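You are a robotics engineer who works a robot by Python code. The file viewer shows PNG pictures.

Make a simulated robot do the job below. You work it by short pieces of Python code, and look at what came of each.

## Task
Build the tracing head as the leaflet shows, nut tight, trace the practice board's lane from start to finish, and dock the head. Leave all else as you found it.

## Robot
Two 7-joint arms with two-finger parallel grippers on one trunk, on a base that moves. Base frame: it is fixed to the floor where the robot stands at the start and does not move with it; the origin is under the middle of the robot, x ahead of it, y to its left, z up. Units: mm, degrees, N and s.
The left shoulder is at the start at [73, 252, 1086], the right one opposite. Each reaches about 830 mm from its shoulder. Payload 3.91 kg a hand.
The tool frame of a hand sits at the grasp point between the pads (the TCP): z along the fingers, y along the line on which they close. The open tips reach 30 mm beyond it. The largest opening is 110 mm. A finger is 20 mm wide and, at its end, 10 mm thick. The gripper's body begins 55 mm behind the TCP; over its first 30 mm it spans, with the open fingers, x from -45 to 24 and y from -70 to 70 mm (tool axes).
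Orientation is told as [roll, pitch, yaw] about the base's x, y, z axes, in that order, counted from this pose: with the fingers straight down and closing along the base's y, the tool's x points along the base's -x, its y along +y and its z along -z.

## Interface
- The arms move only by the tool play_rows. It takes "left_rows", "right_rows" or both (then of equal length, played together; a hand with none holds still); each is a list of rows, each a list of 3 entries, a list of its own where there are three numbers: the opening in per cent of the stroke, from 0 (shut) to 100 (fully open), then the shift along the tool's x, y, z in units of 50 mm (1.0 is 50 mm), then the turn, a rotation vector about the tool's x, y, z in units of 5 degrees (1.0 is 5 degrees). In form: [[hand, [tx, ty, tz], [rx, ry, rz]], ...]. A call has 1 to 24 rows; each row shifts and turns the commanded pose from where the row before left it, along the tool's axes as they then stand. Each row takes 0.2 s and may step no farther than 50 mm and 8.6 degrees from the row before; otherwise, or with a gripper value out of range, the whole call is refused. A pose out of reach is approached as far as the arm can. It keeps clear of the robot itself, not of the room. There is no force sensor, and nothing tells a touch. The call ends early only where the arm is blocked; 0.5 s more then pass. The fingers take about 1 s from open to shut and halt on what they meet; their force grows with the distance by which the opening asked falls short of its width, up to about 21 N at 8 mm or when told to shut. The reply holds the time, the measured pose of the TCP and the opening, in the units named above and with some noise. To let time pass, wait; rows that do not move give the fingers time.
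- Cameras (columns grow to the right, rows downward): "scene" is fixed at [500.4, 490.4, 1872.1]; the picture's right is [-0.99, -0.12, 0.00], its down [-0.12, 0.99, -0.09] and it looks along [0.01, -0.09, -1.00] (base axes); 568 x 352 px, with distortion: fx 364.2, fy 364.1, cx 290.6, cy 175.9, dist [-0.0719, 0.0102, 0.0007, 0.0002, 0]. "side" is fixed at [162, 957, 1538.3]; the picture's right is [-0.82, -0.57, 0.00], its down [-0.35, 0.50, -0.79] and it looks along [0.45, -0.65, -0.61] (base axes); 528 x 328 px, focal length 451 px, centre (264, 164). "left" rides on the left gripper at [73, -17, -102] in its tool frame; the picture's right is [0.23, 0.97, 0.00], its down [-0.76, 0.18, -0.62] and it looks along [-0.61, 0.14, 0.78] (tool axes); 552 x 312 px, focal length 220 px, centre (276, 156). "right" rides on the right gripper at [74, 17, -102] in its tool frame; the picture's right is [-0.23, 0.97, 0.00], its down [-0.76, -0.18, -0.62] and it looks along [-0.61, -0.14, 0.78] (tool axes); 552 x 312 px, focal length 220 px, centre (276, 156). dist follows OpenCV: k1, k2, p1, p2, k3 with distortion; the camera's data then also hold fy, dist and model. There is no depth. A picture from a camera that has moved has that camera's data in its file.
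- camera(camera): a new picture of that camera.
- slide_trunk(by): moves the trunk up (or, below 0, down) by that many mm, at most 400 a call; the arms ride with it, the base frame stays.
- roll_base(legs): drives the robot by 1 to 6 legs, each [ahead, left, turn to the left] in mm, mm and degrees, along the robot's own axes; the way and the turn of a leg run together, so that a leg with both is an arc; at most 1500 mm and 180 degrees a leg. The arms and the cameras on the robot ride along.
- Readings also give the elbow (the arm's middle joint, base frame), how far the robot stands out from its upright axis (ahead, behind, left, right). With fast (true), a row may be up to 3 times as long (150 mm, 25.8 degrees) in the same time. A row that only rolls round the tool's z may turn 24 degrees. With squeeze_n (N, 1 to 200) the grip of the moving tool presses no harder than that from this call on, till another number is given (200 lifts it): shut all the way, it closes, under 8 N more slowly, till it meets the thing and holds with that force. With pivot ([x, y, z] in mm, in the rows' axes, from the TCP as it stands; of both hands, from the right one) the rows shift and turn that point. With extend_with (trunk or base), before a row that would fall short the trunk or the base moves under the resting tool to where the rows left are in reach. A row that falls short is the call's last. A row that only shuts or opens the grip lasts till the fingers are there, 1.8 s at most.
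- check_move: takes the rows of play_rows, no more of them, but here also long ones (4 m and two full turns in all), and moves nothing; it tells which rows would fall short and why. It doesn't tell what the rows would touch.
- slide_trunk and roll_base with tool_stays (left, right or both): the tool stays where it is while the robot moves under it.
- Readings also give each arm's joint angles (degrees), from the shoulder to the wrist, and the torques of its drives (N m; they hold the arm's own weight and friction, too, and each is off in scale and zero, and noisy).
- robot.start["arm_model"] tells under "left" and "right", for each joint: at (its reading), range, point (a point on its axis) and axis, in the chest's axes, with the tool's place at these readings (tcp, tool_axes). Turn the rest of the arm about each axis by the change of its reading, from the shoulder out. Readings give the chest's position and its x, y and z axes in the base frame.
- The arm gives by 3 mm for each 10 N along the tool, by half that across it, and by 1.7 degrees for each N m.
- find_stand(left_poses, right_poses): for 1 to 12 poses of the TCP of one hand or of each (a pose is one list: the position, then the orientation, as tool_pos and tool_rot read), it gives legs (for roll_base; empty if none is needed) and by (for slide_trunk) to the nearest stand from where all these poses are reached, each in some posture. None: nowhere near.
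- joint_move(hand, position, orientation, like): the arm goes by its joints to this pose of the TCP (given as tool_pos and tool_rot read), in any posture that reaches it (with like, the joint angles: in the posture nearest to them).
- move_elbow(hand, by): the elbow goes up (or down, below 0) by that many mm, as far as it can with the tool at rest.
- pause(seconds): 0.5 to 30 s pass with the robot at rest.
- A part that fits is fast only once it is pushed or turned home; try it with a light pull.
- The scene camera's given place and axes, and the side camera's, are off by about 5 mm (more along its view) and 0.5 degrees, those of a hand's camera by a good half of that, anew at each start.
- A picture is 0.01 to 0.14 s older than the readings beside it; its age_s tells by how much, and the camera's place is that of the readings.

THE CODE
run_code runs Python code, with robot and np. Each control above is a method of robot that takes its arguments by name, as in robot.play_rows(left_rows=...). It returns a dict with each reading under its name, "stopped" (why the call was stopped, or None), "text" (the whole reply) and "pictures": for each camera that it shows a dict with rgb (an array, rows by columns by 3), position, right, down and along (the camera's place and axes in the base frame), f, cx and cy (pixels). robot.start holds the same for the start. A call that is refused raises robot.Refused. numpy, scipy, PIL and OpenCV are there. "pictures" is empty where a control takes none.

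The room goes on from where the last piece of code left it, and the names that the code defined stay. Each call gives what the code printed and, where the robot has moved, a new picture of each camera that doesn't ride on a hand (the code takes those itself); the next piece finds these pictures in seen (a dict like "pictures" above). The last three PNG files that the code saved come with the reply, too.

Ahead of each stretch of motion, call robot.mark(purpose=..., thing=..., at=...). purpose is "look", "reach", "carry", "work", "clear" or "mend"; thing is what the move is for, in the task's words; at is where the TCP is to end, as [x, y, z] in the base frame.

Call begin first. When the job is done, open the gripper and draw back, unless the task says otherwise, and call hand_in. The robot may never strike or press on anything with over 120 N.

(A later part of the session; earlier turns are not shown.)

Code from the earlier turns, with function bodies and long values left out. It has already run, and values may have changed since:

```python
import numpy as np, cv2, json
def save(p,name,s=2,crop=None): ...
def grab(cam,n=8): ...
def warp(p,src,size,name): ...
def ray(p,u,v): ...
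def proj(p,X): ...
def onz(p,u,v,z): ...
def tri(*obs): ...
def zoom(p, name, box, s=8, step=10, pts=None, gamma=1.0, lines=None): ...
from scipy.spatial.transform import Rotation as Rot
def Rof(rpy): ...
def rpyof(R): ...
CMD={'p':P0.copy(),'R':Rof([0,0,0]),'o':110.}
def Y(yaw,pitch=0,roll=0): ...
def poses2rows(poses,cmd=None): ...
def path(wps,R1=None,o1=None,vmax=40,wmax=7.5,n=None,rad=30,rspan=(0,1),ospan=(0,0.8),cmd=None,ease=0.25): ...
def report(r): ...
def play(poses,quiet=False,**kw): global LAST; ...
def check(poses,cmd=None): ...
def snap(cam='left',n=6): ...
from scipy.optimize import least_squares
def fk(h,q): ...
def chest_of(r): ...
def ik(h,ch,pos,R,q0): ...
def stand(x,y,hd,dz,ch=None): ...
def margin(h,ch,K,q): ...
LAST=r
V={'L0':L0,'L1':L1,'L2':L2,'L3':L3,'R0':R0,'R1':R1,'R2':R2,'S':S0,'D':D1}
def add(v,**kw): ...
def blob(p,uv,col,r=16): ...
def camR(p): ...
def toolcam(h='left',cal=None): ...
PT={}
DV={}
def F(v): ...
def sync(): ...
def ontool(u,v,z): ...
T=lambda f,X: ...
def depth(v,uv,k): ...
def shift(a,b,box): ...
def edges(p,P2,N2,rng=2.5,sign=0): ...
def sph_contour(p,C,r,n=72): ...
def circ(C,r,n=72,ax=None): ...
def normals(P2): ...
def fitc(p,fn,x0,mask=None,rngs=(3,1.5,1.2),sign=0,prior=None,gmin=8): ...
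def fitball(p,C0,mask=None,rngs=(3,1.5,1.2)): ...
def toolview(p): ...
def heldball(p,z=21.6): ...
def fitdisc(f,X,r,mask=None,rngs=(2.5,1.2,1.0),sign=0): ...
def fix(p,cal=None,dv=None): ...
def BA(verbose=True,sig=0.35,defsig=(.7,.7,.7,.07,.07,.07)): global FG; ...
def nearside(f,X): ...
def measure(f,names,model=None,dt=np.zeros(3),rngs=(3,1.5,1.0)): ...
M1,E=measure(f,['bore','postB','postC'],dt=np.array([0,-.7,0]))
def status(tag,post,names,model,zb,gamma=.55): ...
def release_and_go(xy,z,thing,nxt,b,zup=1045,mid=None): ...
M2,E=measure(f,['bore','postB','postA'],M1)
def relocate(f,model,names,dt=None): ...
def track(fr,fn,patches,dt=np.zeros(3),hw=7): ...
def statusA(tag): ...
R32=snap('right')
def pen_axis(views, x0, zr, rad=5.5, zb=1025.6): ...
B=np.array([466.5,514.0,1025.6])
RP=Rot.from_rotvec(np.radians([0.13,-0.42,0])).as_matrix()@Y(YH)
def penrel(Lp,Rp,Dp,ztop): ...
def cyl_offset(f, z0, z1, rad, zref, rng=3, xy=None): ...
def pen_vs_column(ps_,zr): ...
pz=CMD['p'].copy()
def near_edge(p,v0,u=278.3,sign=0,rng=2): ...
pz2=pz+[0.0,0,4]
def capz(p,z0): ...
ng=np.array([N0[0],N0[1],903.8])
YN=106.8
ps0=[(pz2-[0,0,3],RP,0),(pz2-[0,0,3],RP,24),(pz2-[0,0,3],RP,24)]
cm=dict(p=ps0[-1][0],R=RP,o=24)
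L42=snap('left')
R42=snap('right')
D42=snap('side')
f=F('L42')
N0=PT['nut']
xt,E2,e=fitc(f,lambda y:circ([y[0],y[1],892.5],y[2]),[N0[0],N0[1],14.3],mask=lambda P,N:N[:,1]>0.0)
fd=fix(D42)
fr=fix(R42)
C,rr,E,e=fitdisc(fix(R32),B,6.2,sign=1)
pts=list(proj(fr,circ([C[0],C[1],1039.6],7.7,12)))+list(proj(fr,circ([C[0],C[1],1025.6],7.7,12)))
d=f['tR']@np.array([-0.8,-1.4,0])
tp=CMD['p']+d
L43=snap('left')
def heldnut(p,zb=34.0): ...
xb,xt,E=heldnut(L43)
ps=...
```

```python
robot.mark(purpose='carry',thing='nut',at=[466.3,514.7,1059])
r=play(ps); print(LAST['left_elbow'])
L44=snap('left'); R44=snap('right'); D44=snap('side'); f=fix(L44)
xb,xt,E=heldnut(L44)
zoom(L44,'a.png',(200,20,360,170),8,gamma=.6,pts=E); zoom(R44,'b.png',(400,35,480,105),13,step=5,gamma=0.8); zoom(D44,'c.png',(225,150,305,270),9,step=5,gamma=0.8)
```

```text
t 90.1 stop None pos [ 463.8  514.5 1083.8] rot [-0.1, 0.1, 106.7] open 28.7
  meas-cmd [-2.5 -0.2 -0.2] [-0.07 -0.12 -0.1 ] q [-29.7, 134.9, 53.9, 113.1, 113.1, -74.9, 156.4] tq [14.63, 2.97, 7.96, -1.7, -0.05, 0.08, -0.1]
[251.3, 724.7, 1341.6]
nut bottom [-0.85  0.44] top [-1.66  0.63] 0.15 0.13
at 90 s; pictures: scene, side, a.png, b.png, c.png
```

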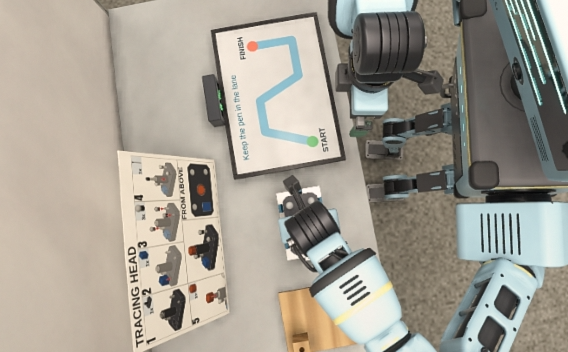

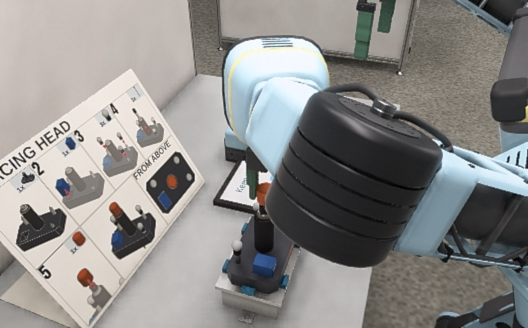

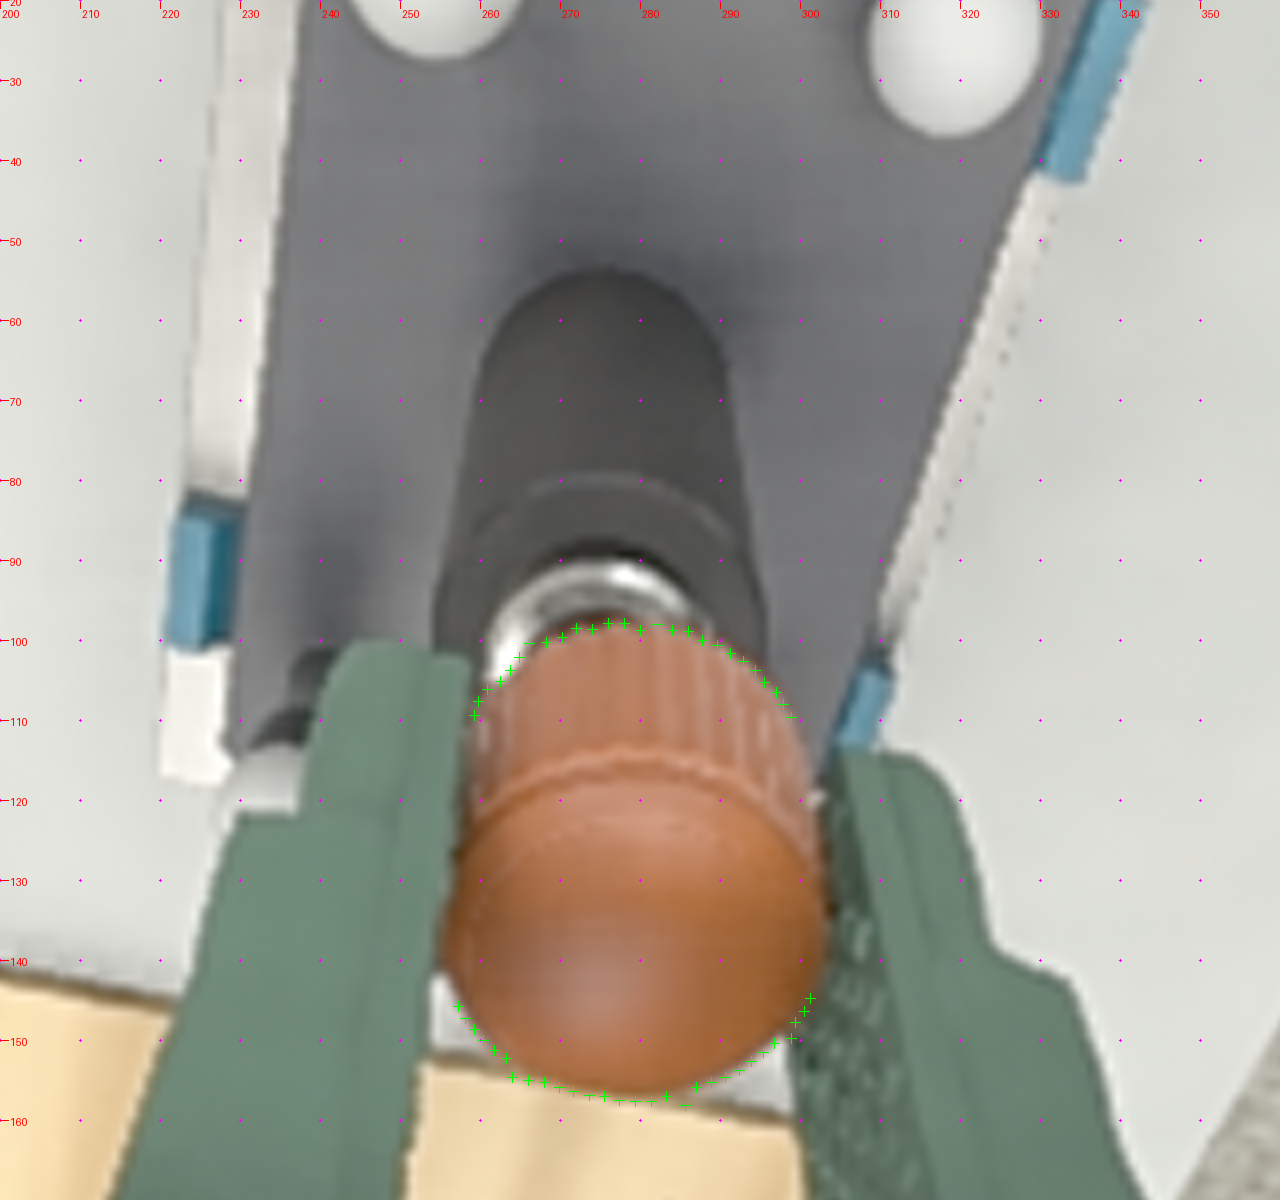

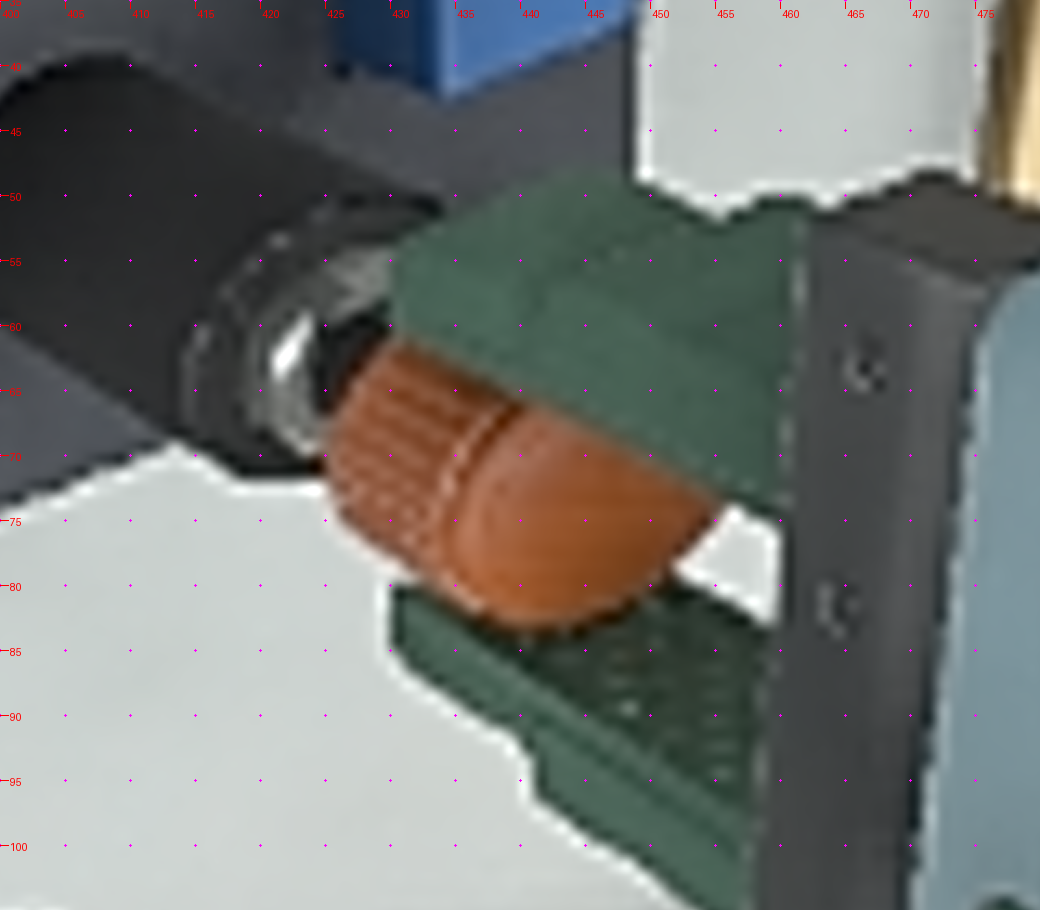

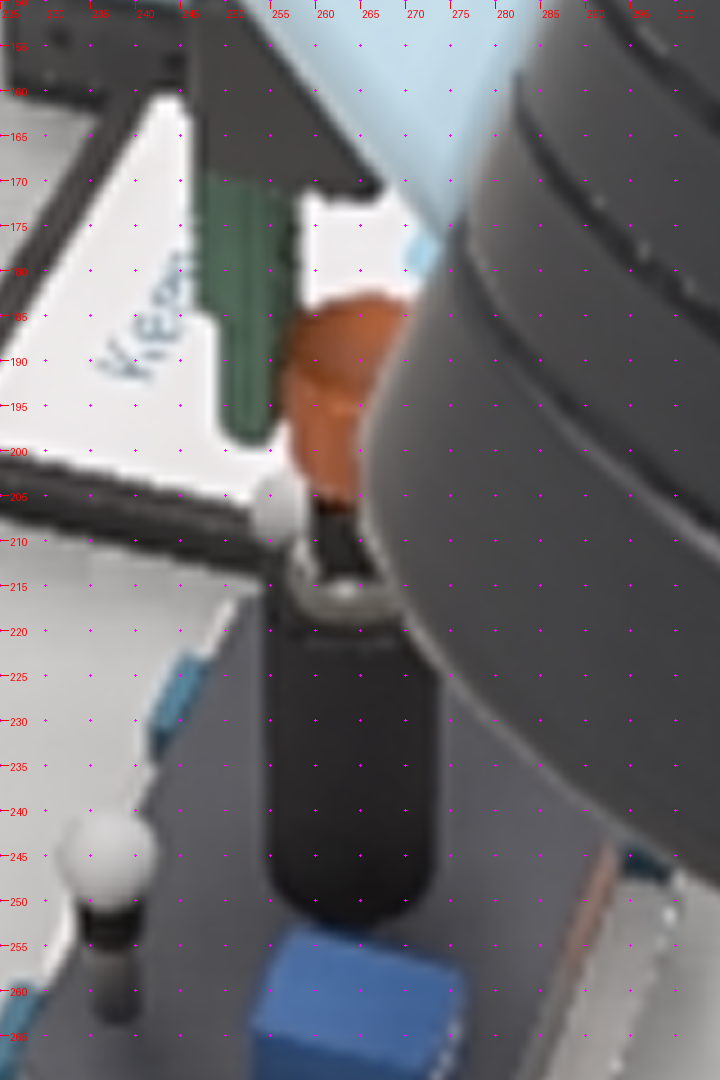

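```python
HB=M2['bore'].copy()
HEAD={'ballA':M2['postA']+[0,0,18.5]-HB,'ballB':M2['postB']+[0,0,18.5]-HB,'ballC':M1['postC']+[0,0,18.5]-M1['bore']}
def head_locate(f,B0,use=('ballA','ballB','foot','collar'),hmask=None):
    """translation and yaw of the head from outlines; returns the bore's centre"""
    x=np.r_[B0,0.]
    def model(x):
        Z=Rot.from_euler('z',x[3],degrees=True).as_matrix(); out={}
        for k in use:
            if k.startswith('ball'): out[k]=sph_contour(f,x[:3]+Z@HEAD[k],9.)
            elif k=='foot': out[k]=circ(np.r_[x[:2],x[2]-83.4],17.0)
            elif k=='collar': out[k]=circ(np.r_[x[:2],x[2]-1.2],11.0)
        return out
    for rng in(4,2,1.2):
        data={}
        for k,X in model(x).items():
            P=proj(f,X); N=normals(P); E,g=edges(f,P,N,rng,{'foot':1,'collar':-1}.get(k,-1)); m=(g>4)&(P[:,1]>3)&(P[:,0]>3)&(P[:,0]<548)
            if k in('foot','collar'): m&=nearside(f,X.mean(0))(P,N)&((N[:,1]<-0.45) if k=='collar' else True)
            if hmask: m&=hmask(k,P,N)
            data[k]=(m,E,N,np.sqrt(np.minimum(g,30)/30))
        def res(x):
            M=model(x); return np.concatenate([np.sum((proj(f,M[k])[m]-E[m])*N[m],1)*w[m]/.3 for k,(m,E,N,w) in data.items()]+[[x[3]/.5,(x[2]-B0[2])/.7]])
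        s=least_squares(res,x,loss='cauchy'); x=s.x
    return x,np.concatenate([E[m] for m,E,N,w in data.values()]),np.median(np.abs(s.fun))*.3
for use in(('ballA','ballB','foot','collar'),('ballA','ballB'),('foot','collar')):
    x,E,e=head_locate(f,np.array([466.3,515,1025.6]),use); print(use,x.round(2),round(e,2),'in tool',T(f,x[:3]).round(2))
    if len(use)==4: EE=E; xh=x
zoom(L44,'a.png',(225,0,345,120),10,gamma=.6,pts=EE)
```

```text
code67:20: RuntimeWarning: invalid value encountered in sqrt
  data[k]=(m,E,N,np.sqrt(np.minimum(g,30)/30))
('ballA', 'ballB', 'foot', 'collar') [ 466.82  515.29 1026.44    0.09] 0.08 in tool [-2.43 -2.48 57.03]
('ballA', 'ballB') [ 466.97  515.32 1026.87   -0.04] 0.07 in tool [-2.41 -2.64 56.6 ]
('foot', 'collar') [ 466.58  515.11 1026.01    0.  ] 0.06 in tool [-2.33 -2.2  57.47]
at 90 s; pictures: a.png
```

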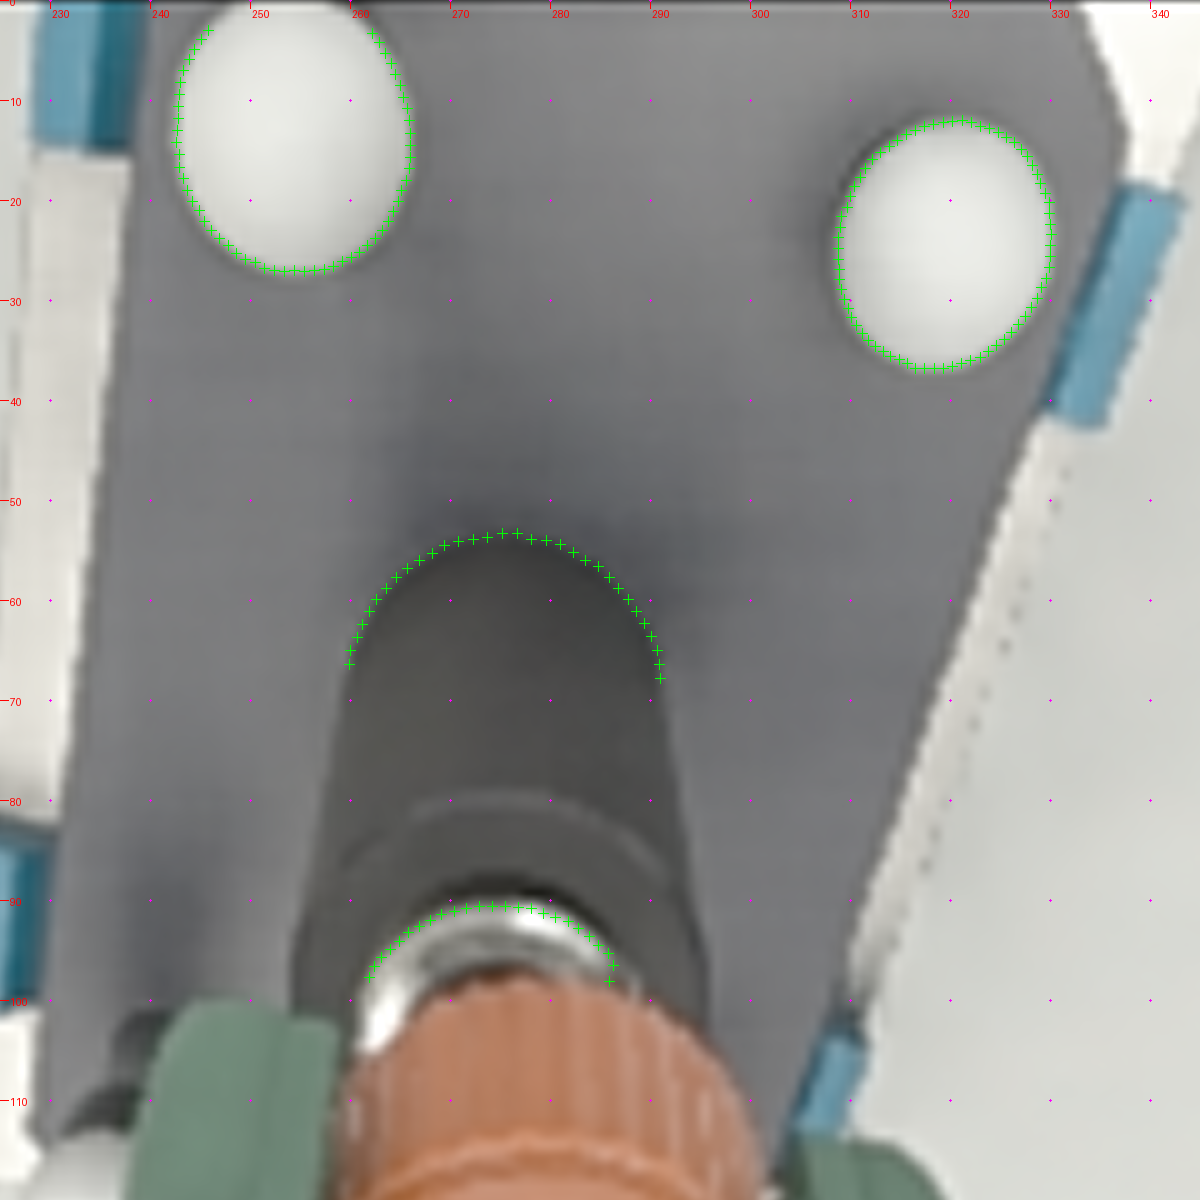

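```python
NUT=np.array([-0.95,0.4])
cT=T(f,xh[:3]); err=f['tR']@np.r_[cT[:2]-NUT,0]; tg=CMD['p']+0.9*err; zc=CMD['p'][2]-(cT[2]-34); print(tg,zc)
r=play([(np.r_[tg[:2],zc+h],Y(YN),0) for h in(21,16,10,5.5,3)])
def nutstat(use=('ballA','ballB','foot')):
    p=snap('left'); f=fix(p); x,E,e=head_locate(f,xh[:3],use); xb,xt,E2=heldnut(p); cT=T(f,x[:3])
    print('head',x.round(2),round(e,2),'in tool',cT.round(2),'err',(cT[:2]-NUT).round(2),'gap',round(cT[2]-34,2)); return p,f,cT,list(E)+E2
L45,f,cT,E=nutstat(); zoom(L45,'a.png',(225,0,345,165),8,gamma=.6,pts=E)
```

```text
[ 468.40228728  516.71895136 1084.01314266] 1060.9707736433027
t 91.3 stop None pos [ 465.6  516.7 1063.8] rot [-0.1, 0.1, 106.7] open 28.7
  meas-cmd [-2.8  -0.02 -0.17] [-0.07 -0.12 -0.1 ] q [-31.3, 134.9, 52.5, 113.2, 111.3, -72.9, 156.4] tq [15.11, 2.5, 7.97, -1.02, -0.08, 0.08, -0.04]
nut bottom [-0.73  0.4 ] top [-1.47  0.58] 0.12 0.08
head [ 465.08  514.98 1026.03    0.14] 0.08 in tool [ 0.8   1.64 38.02] err [1.75 1.24] gap 4.02
at 91 s; pictures: scene, side, a.png
```

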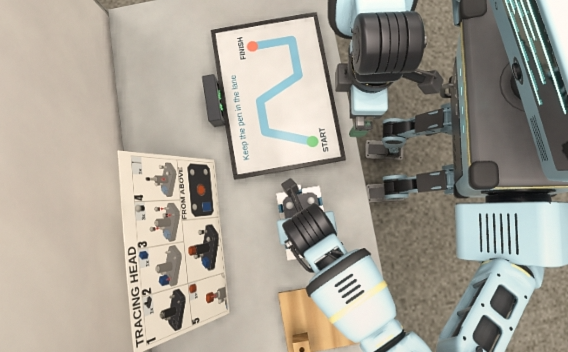

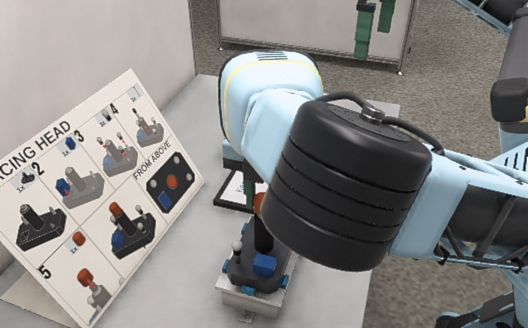

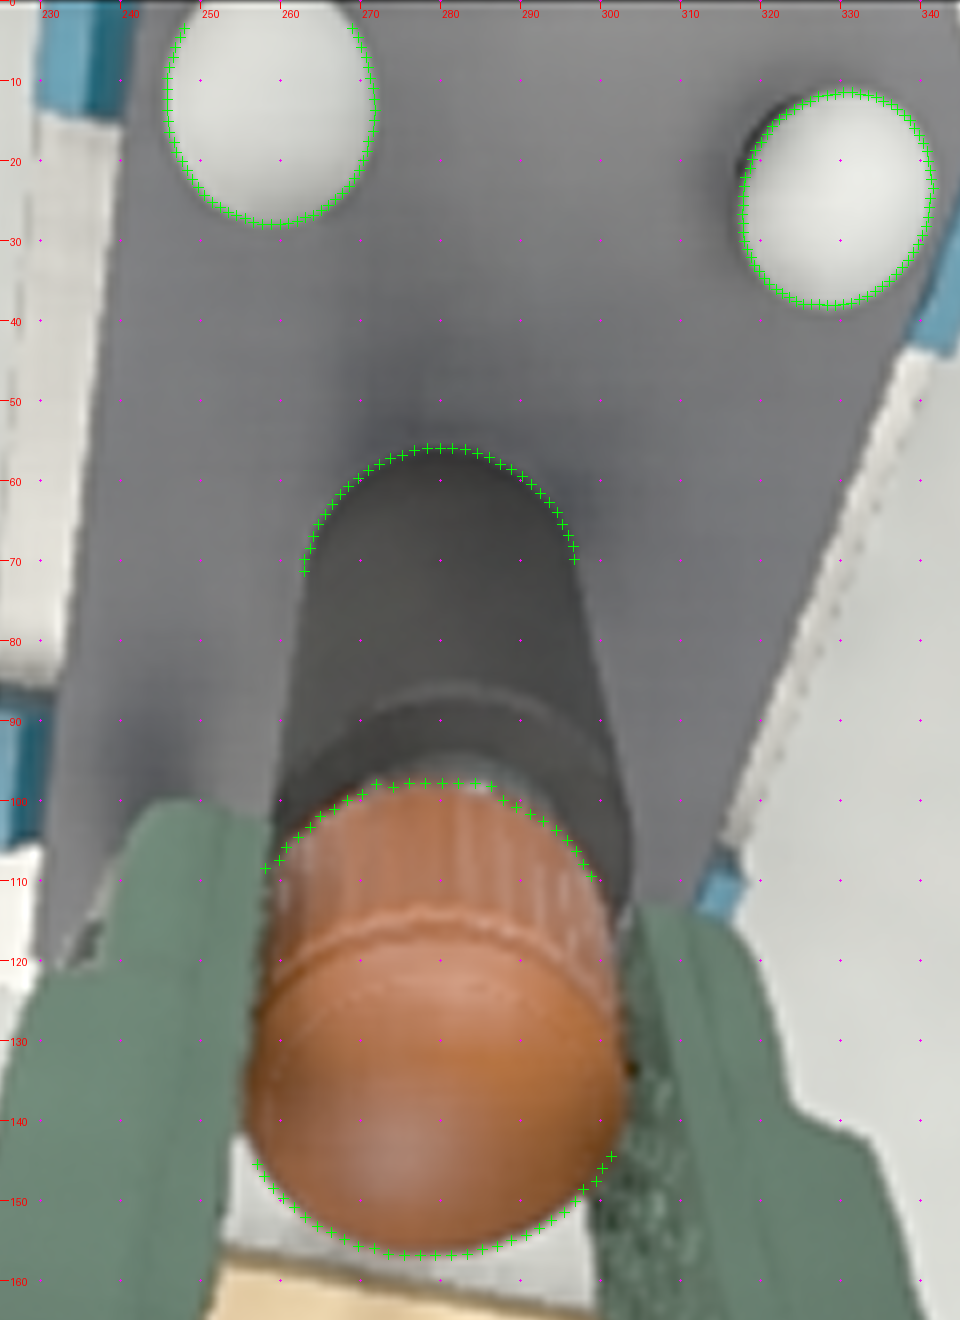

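```python
NUT=np.array([-0.85,0.4])
err=f['tR']@np.r_[cT[:2]-NUT,0]; tg=CMD['p']+0.85*err; zc=CMD['p'][2]-(cT[2]-34); print(tg,zc)
robot.mark(purpose='work',thing='nut',at=[tg[0],tg[1],zc-6])
r=play([(np.r_[tg[:2],zc+h],Y(YN),0) for h in(3.3,2,0,-2)])
L46,f,cT,E=nutstat(); zoom(L46,'a.png',(225,0,345,165),8,gamma=.6,pts=E)
```

```text
[ 467.80084479  515.07064987 1063.96748693] 1059.9470979149921
t 92.4 stop None pos [ 465.2  516.6 1059.1] rot [0.0, 0.0, 106.7] open 28.7
  meas-cmd [-2.6   1.53  1.15] [ 0.   0.  -0.1] q [-31.8, 135.1, 52.1, 113.4, 110.8, -72.2, 156.7] tq [15.01, 2.54, 7.91, -1.24, -0.29, 0.39, -0.04]
nut bottom [0.2  0.29] top [-0.48  0.49] 0.11 0.06
head [ 466.2   514.61 1026.77    0.39] 0.08 in tool [ 0.73 -0.17 31.76] err [ 1.58 -0.57] gap -2.24
at 92 s; pictures: scene, side, a.png
```

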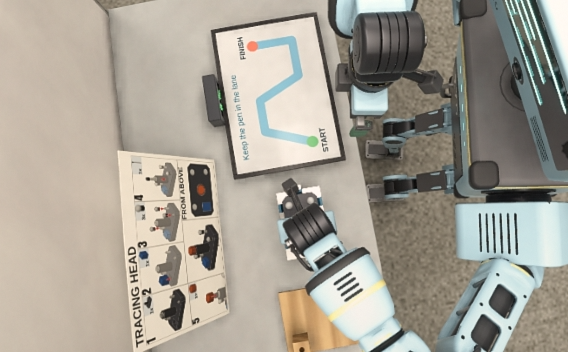

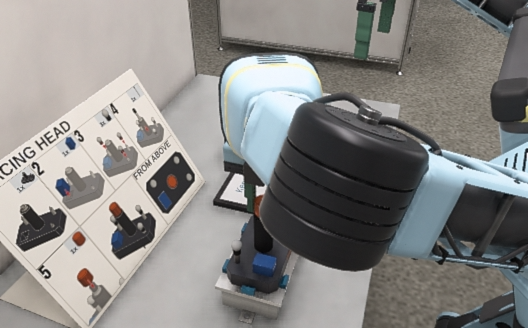

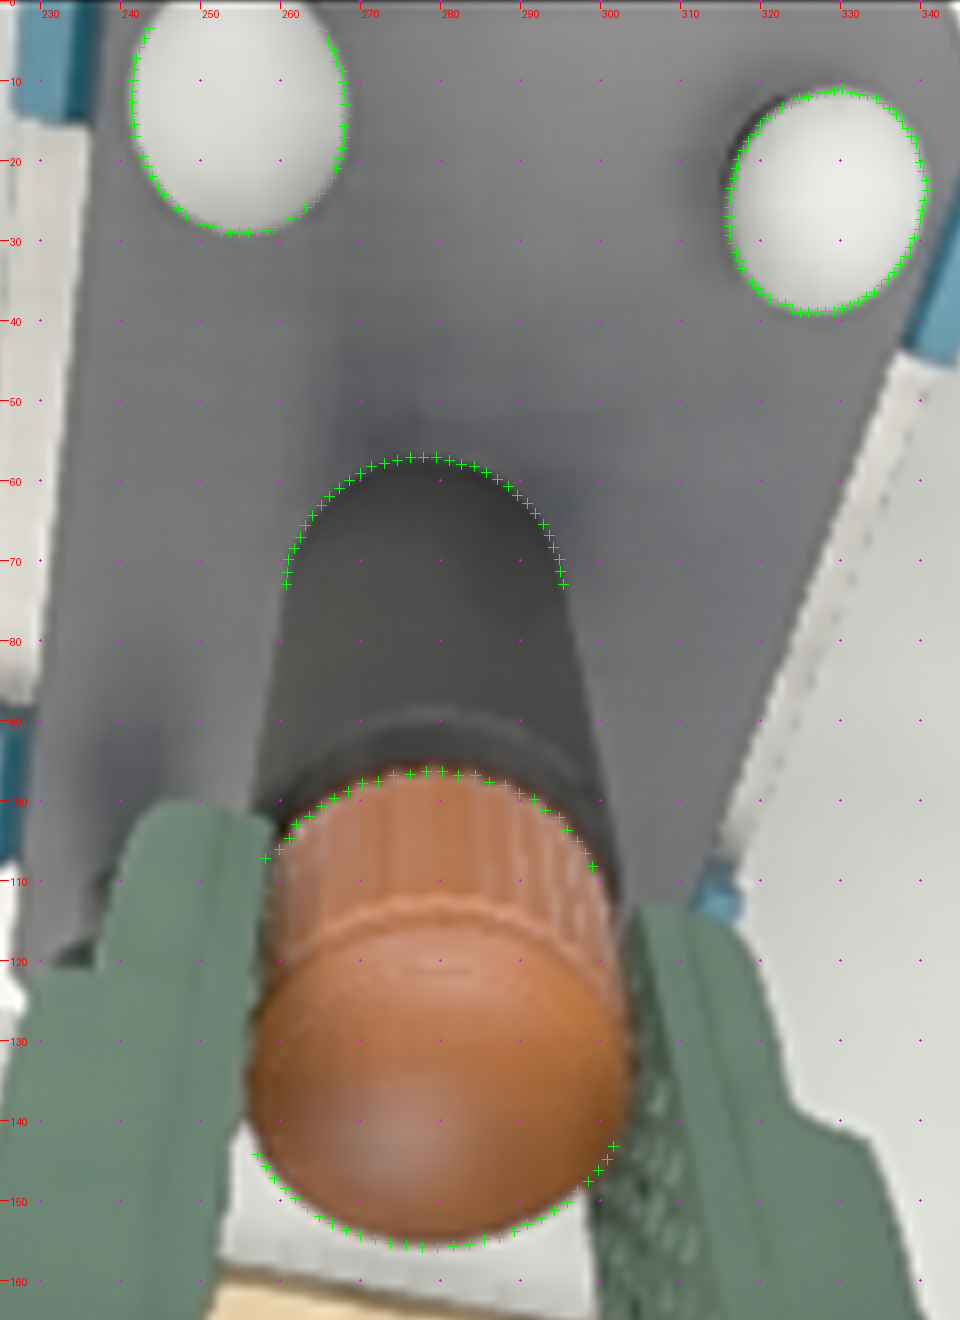

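```python
def screw(deg,step=15,pitch=2.5,grip=0,lat=np.zeros(3)):
    n=int(np.ceil(abs(deg)/step)); ps=[]; p=CMD['p'].copy(); R=CMD['R']
    for i in range(1,n+1):
        a=deg*i/n; ps.append((p+[0,0,-pitch*a/360]+lat*i/n,Rot.from_euler('z',-a,degrees=True).as_matrix()@R,grip))
    return ps
ps=screw(120)
try:
    r=play(ps)
except robot.Refused as e:
    print('refused',e)
```

```text
t 94.4 stop None pos [ 468.   515.4 1058.1] rot [0.0, -0.1, -13.3] open 28.6
  meas-cmd [0.2  0.33 0.99] [-0.02 -0.1  -0.1 ] q [-38.7, 131.8, 62.1, 113.3, 106.7, -78.5, 38.8] tq [13.67, 1.5, 7.43, -0.84, -0.3, -0.25, -0.12]
at 94 s; pictures: scene, side
```

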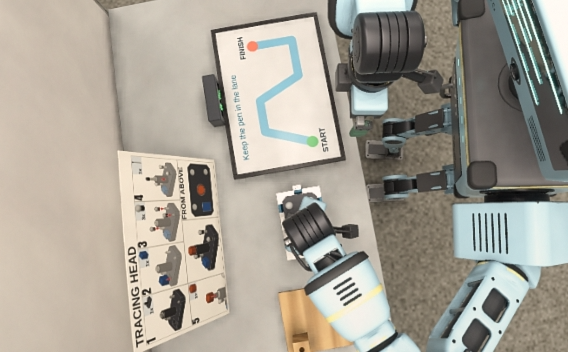

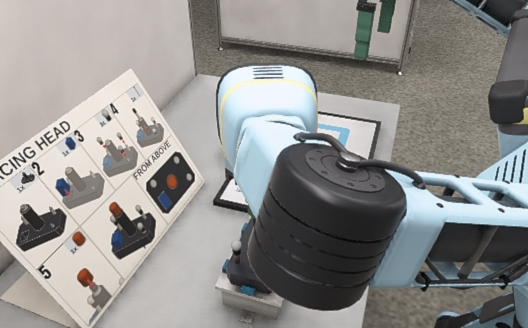

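```python
def nutstat(use=('ballA','ballB','foot')):
    p=snap('left'); f=fix(p); x,E,e=head_locate(f,xh[:3],use); xb,xt,E2=heldnut(p); cT=T(f,x[:3])
    print('head',x.round(2),round(e,2),'in tool',cT.round(2),'gap',round(cT[2]-34,2)); return p,f,cT,list(E)+E2
L47,f,cT,E=nutstat(); zoom(L47,'a.png',(185,0,400,185),7,gamma=.6,pts=E)
print('nut pattern shift',shift(L46,L47,(264,99,296,112)))
zoom(L46,'b.png',(250,82,310,122),16,step=5,gamma=.6); zoom(L47,'c.png',(250,82,310,122),16,step=5,gamma=.6)
```

```text
nut bottom [0.16 0.29] top [-0.45  0.45] 0.11 0.06
head [ 467.2   514.75 1025.97   -1.01] 0.09 in tool [ 0.65  0.2  32.15] gap -1.85
nut pattern shift (array([ 0.06, -0.11]), 0.913)
at 94 s; pictures: a.png, b.png, c.png
```

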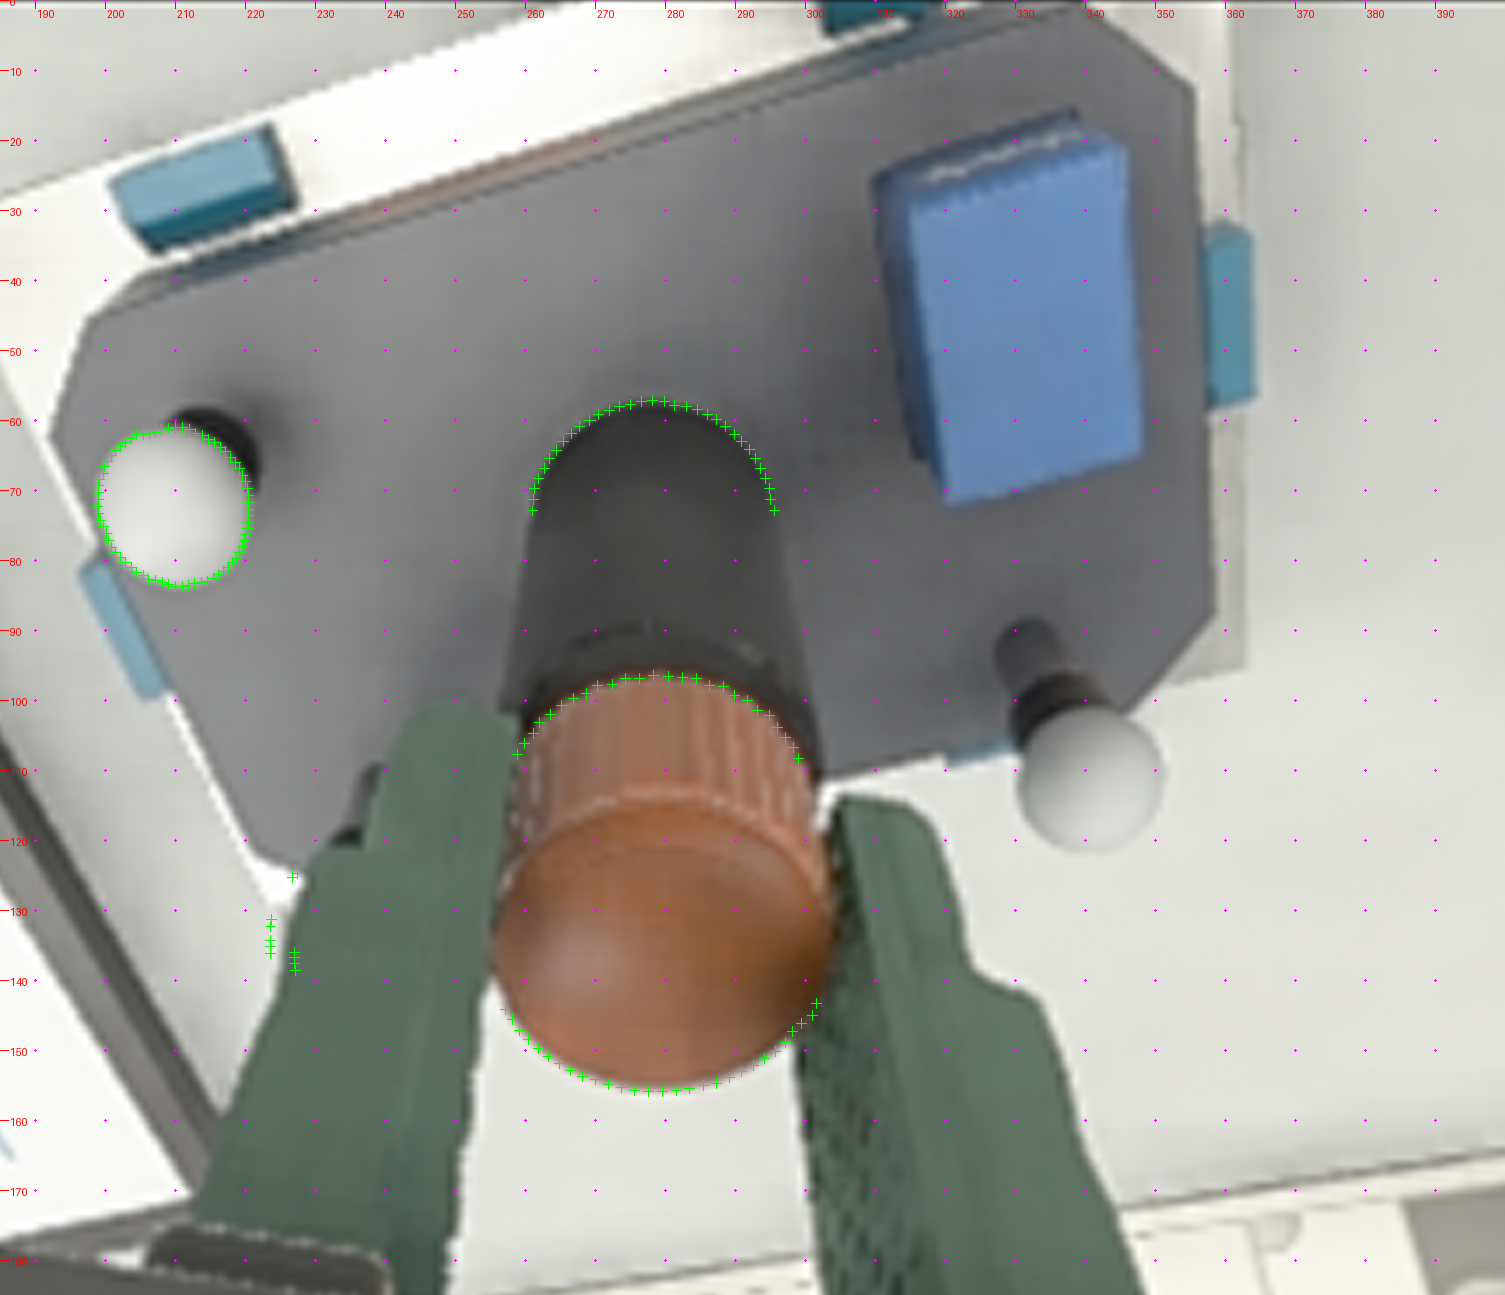

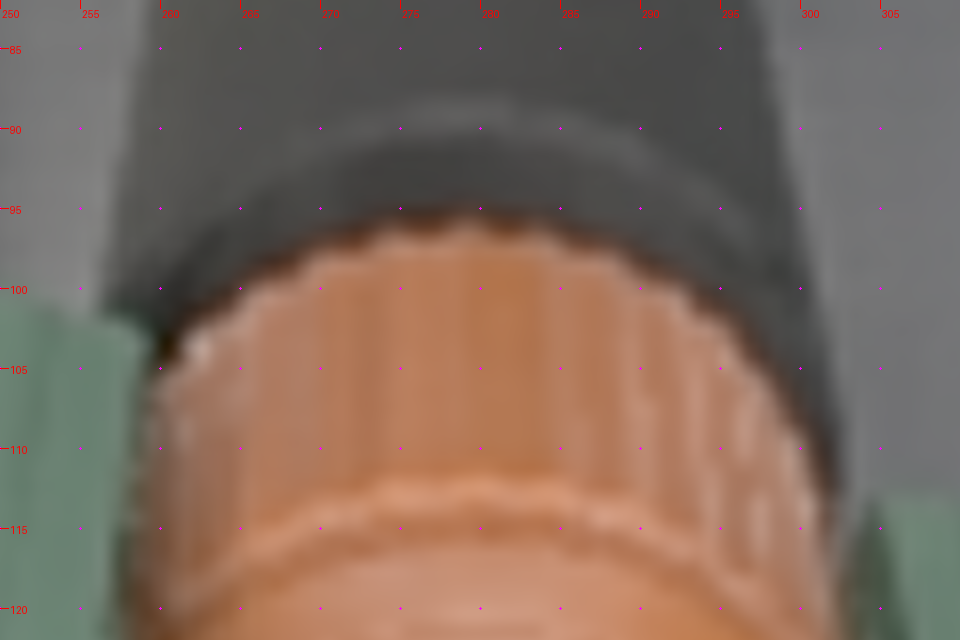

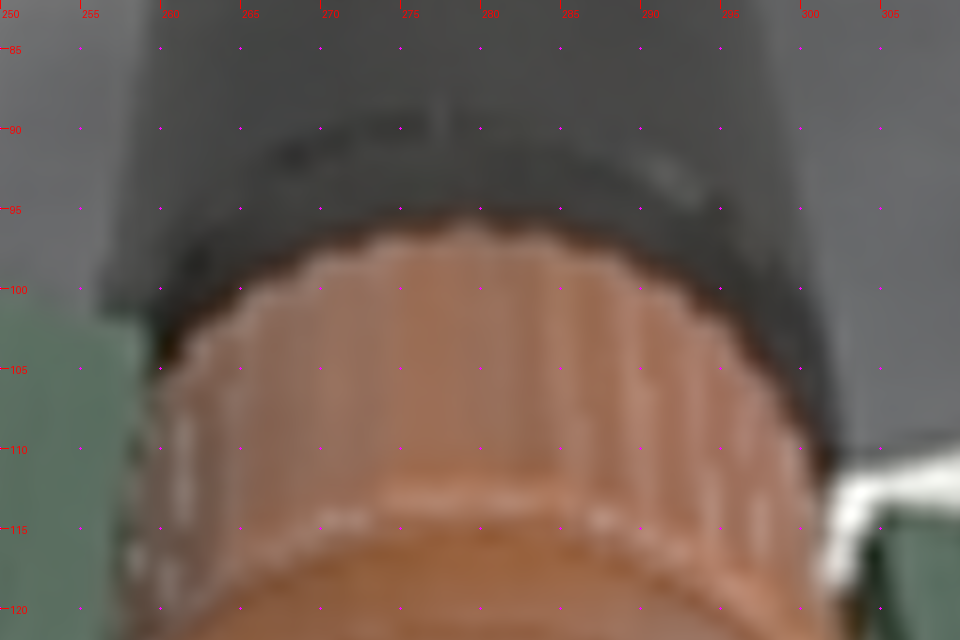

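```python
ps=screw(198,step=16,pitch=2.0); check(ps)
r=play(ps)
L48,f,cT,E=nutstat(('ballA','ballB','ballC','foot')); zoom(L48,'a.png',(185,0,400,185),6,gamma=.6,pts=E)
print('nut pattern shift',shift(L46,L48,(264,99,296,112)))
zoom(L48,'c.png',(250,82,310,122),16,step=5,gamma=.6)
```

```text
every row is in reach
t 97.4 stop None pos [ 466.4  516.  1057.3] rot [-0.2, 0.0, 148.6] open 28.6
  meas-cmd [-1.4   0.93  1.29] [ 0.17 -0.1  -0.2 ] q [-49.4, 129.1, 75.8, 113.5, 101.7, -86.4, -157.2] tq [14.06, 1.7, 8.19, -0.17, -0.39, 0.85, -0.1]
nut bottom [0.12 0.34] top [-0.53  0.54] 0.09 0.08
head [ 467.01  514.85 1025.59   -0.53] 0.11 in tool [ 0.74 -0.17 31.74] gap -2.26
nut pattern shift (array([0.16, 0.06]), 0.867)
at 97 s; pictures: scene, side, a.png, c.png
```

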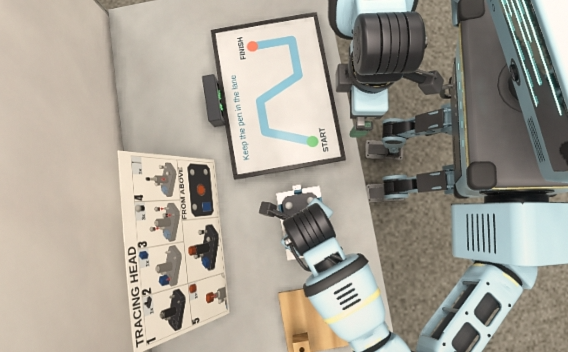

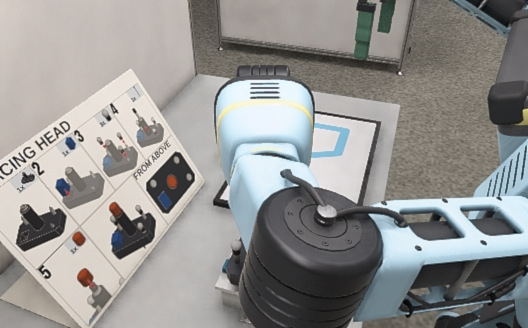

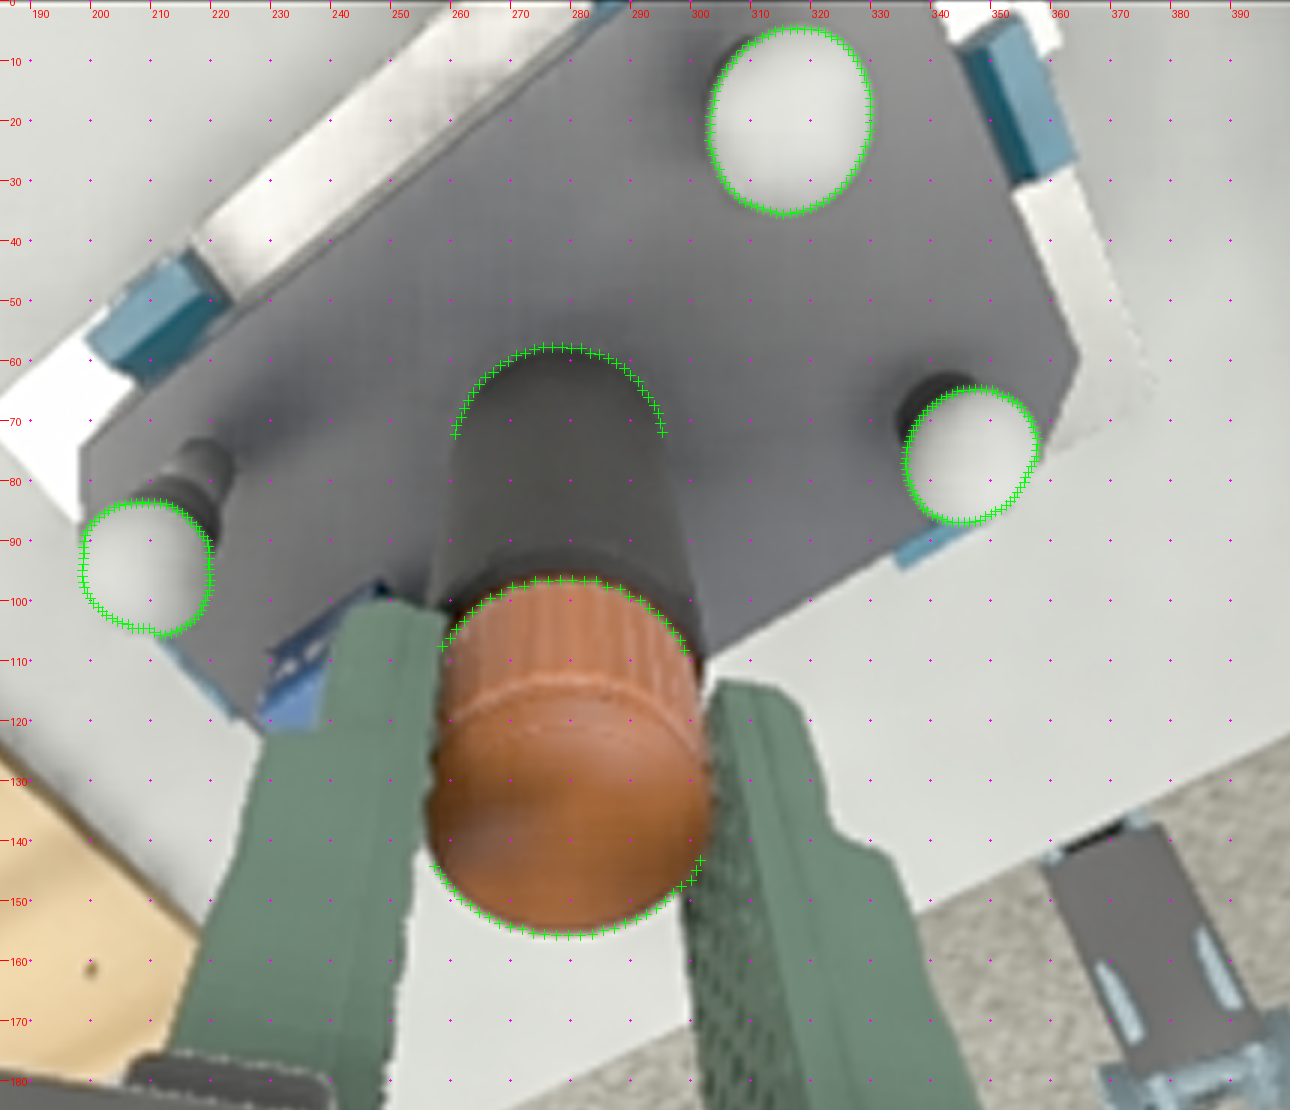

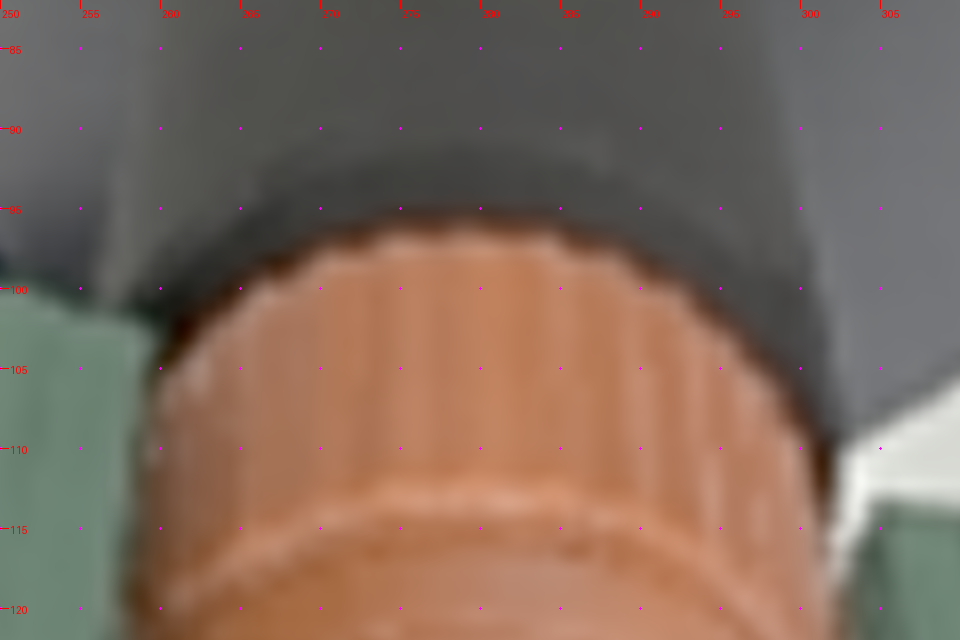

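```python
p0=CMD['p'].copy(); p1=np.array([467.2,515.2,p0[2]+1.0])
ps=[(p1,CMD['R'],38),(p1,CMD['R'],38)]
R_=CMD['R']
for i in range(1,15): ps.append((p1,Rot.from_euler('z',322*i/14,degrees=True).as_matrix()@R_,38))
check(ps)
r=play(ps)
L49,f,cT,E=nutstat(); zoom(L49,'a.png',(225,0,345,165),7,gamma=.6,pts=E)
R49=snap('right'); zoom(R49,'b.png',(400,35,470,100),14,step=5,gamma=0.7)
```

```text
every row is in reach
t 101.2 stop None pos [ 467.7  515.7 1057.7] rot [-0.4, 0.1, 111.0] open 37.6
  meas-cmd [0.5  0.5  0.69] [ 0.05 -0.41  0.2 ] q [-31.2, 135.5, 51.4, 113.5, 110.8, -71.5, 161.0] tq [15.45, 2.39, 7.78, -1.03, -0.1, 0.13, -0.03]
nut bottom [-0.95  0.77] top [-1.99  1.02] 0.17 0.04
head [ 467.53  515.17 1026.79    0.21] 0.07 in tool [-0.01 -0.06 30.07] gap -3.93
at 101 s; pictures: scene, side, a.png, b.png
```

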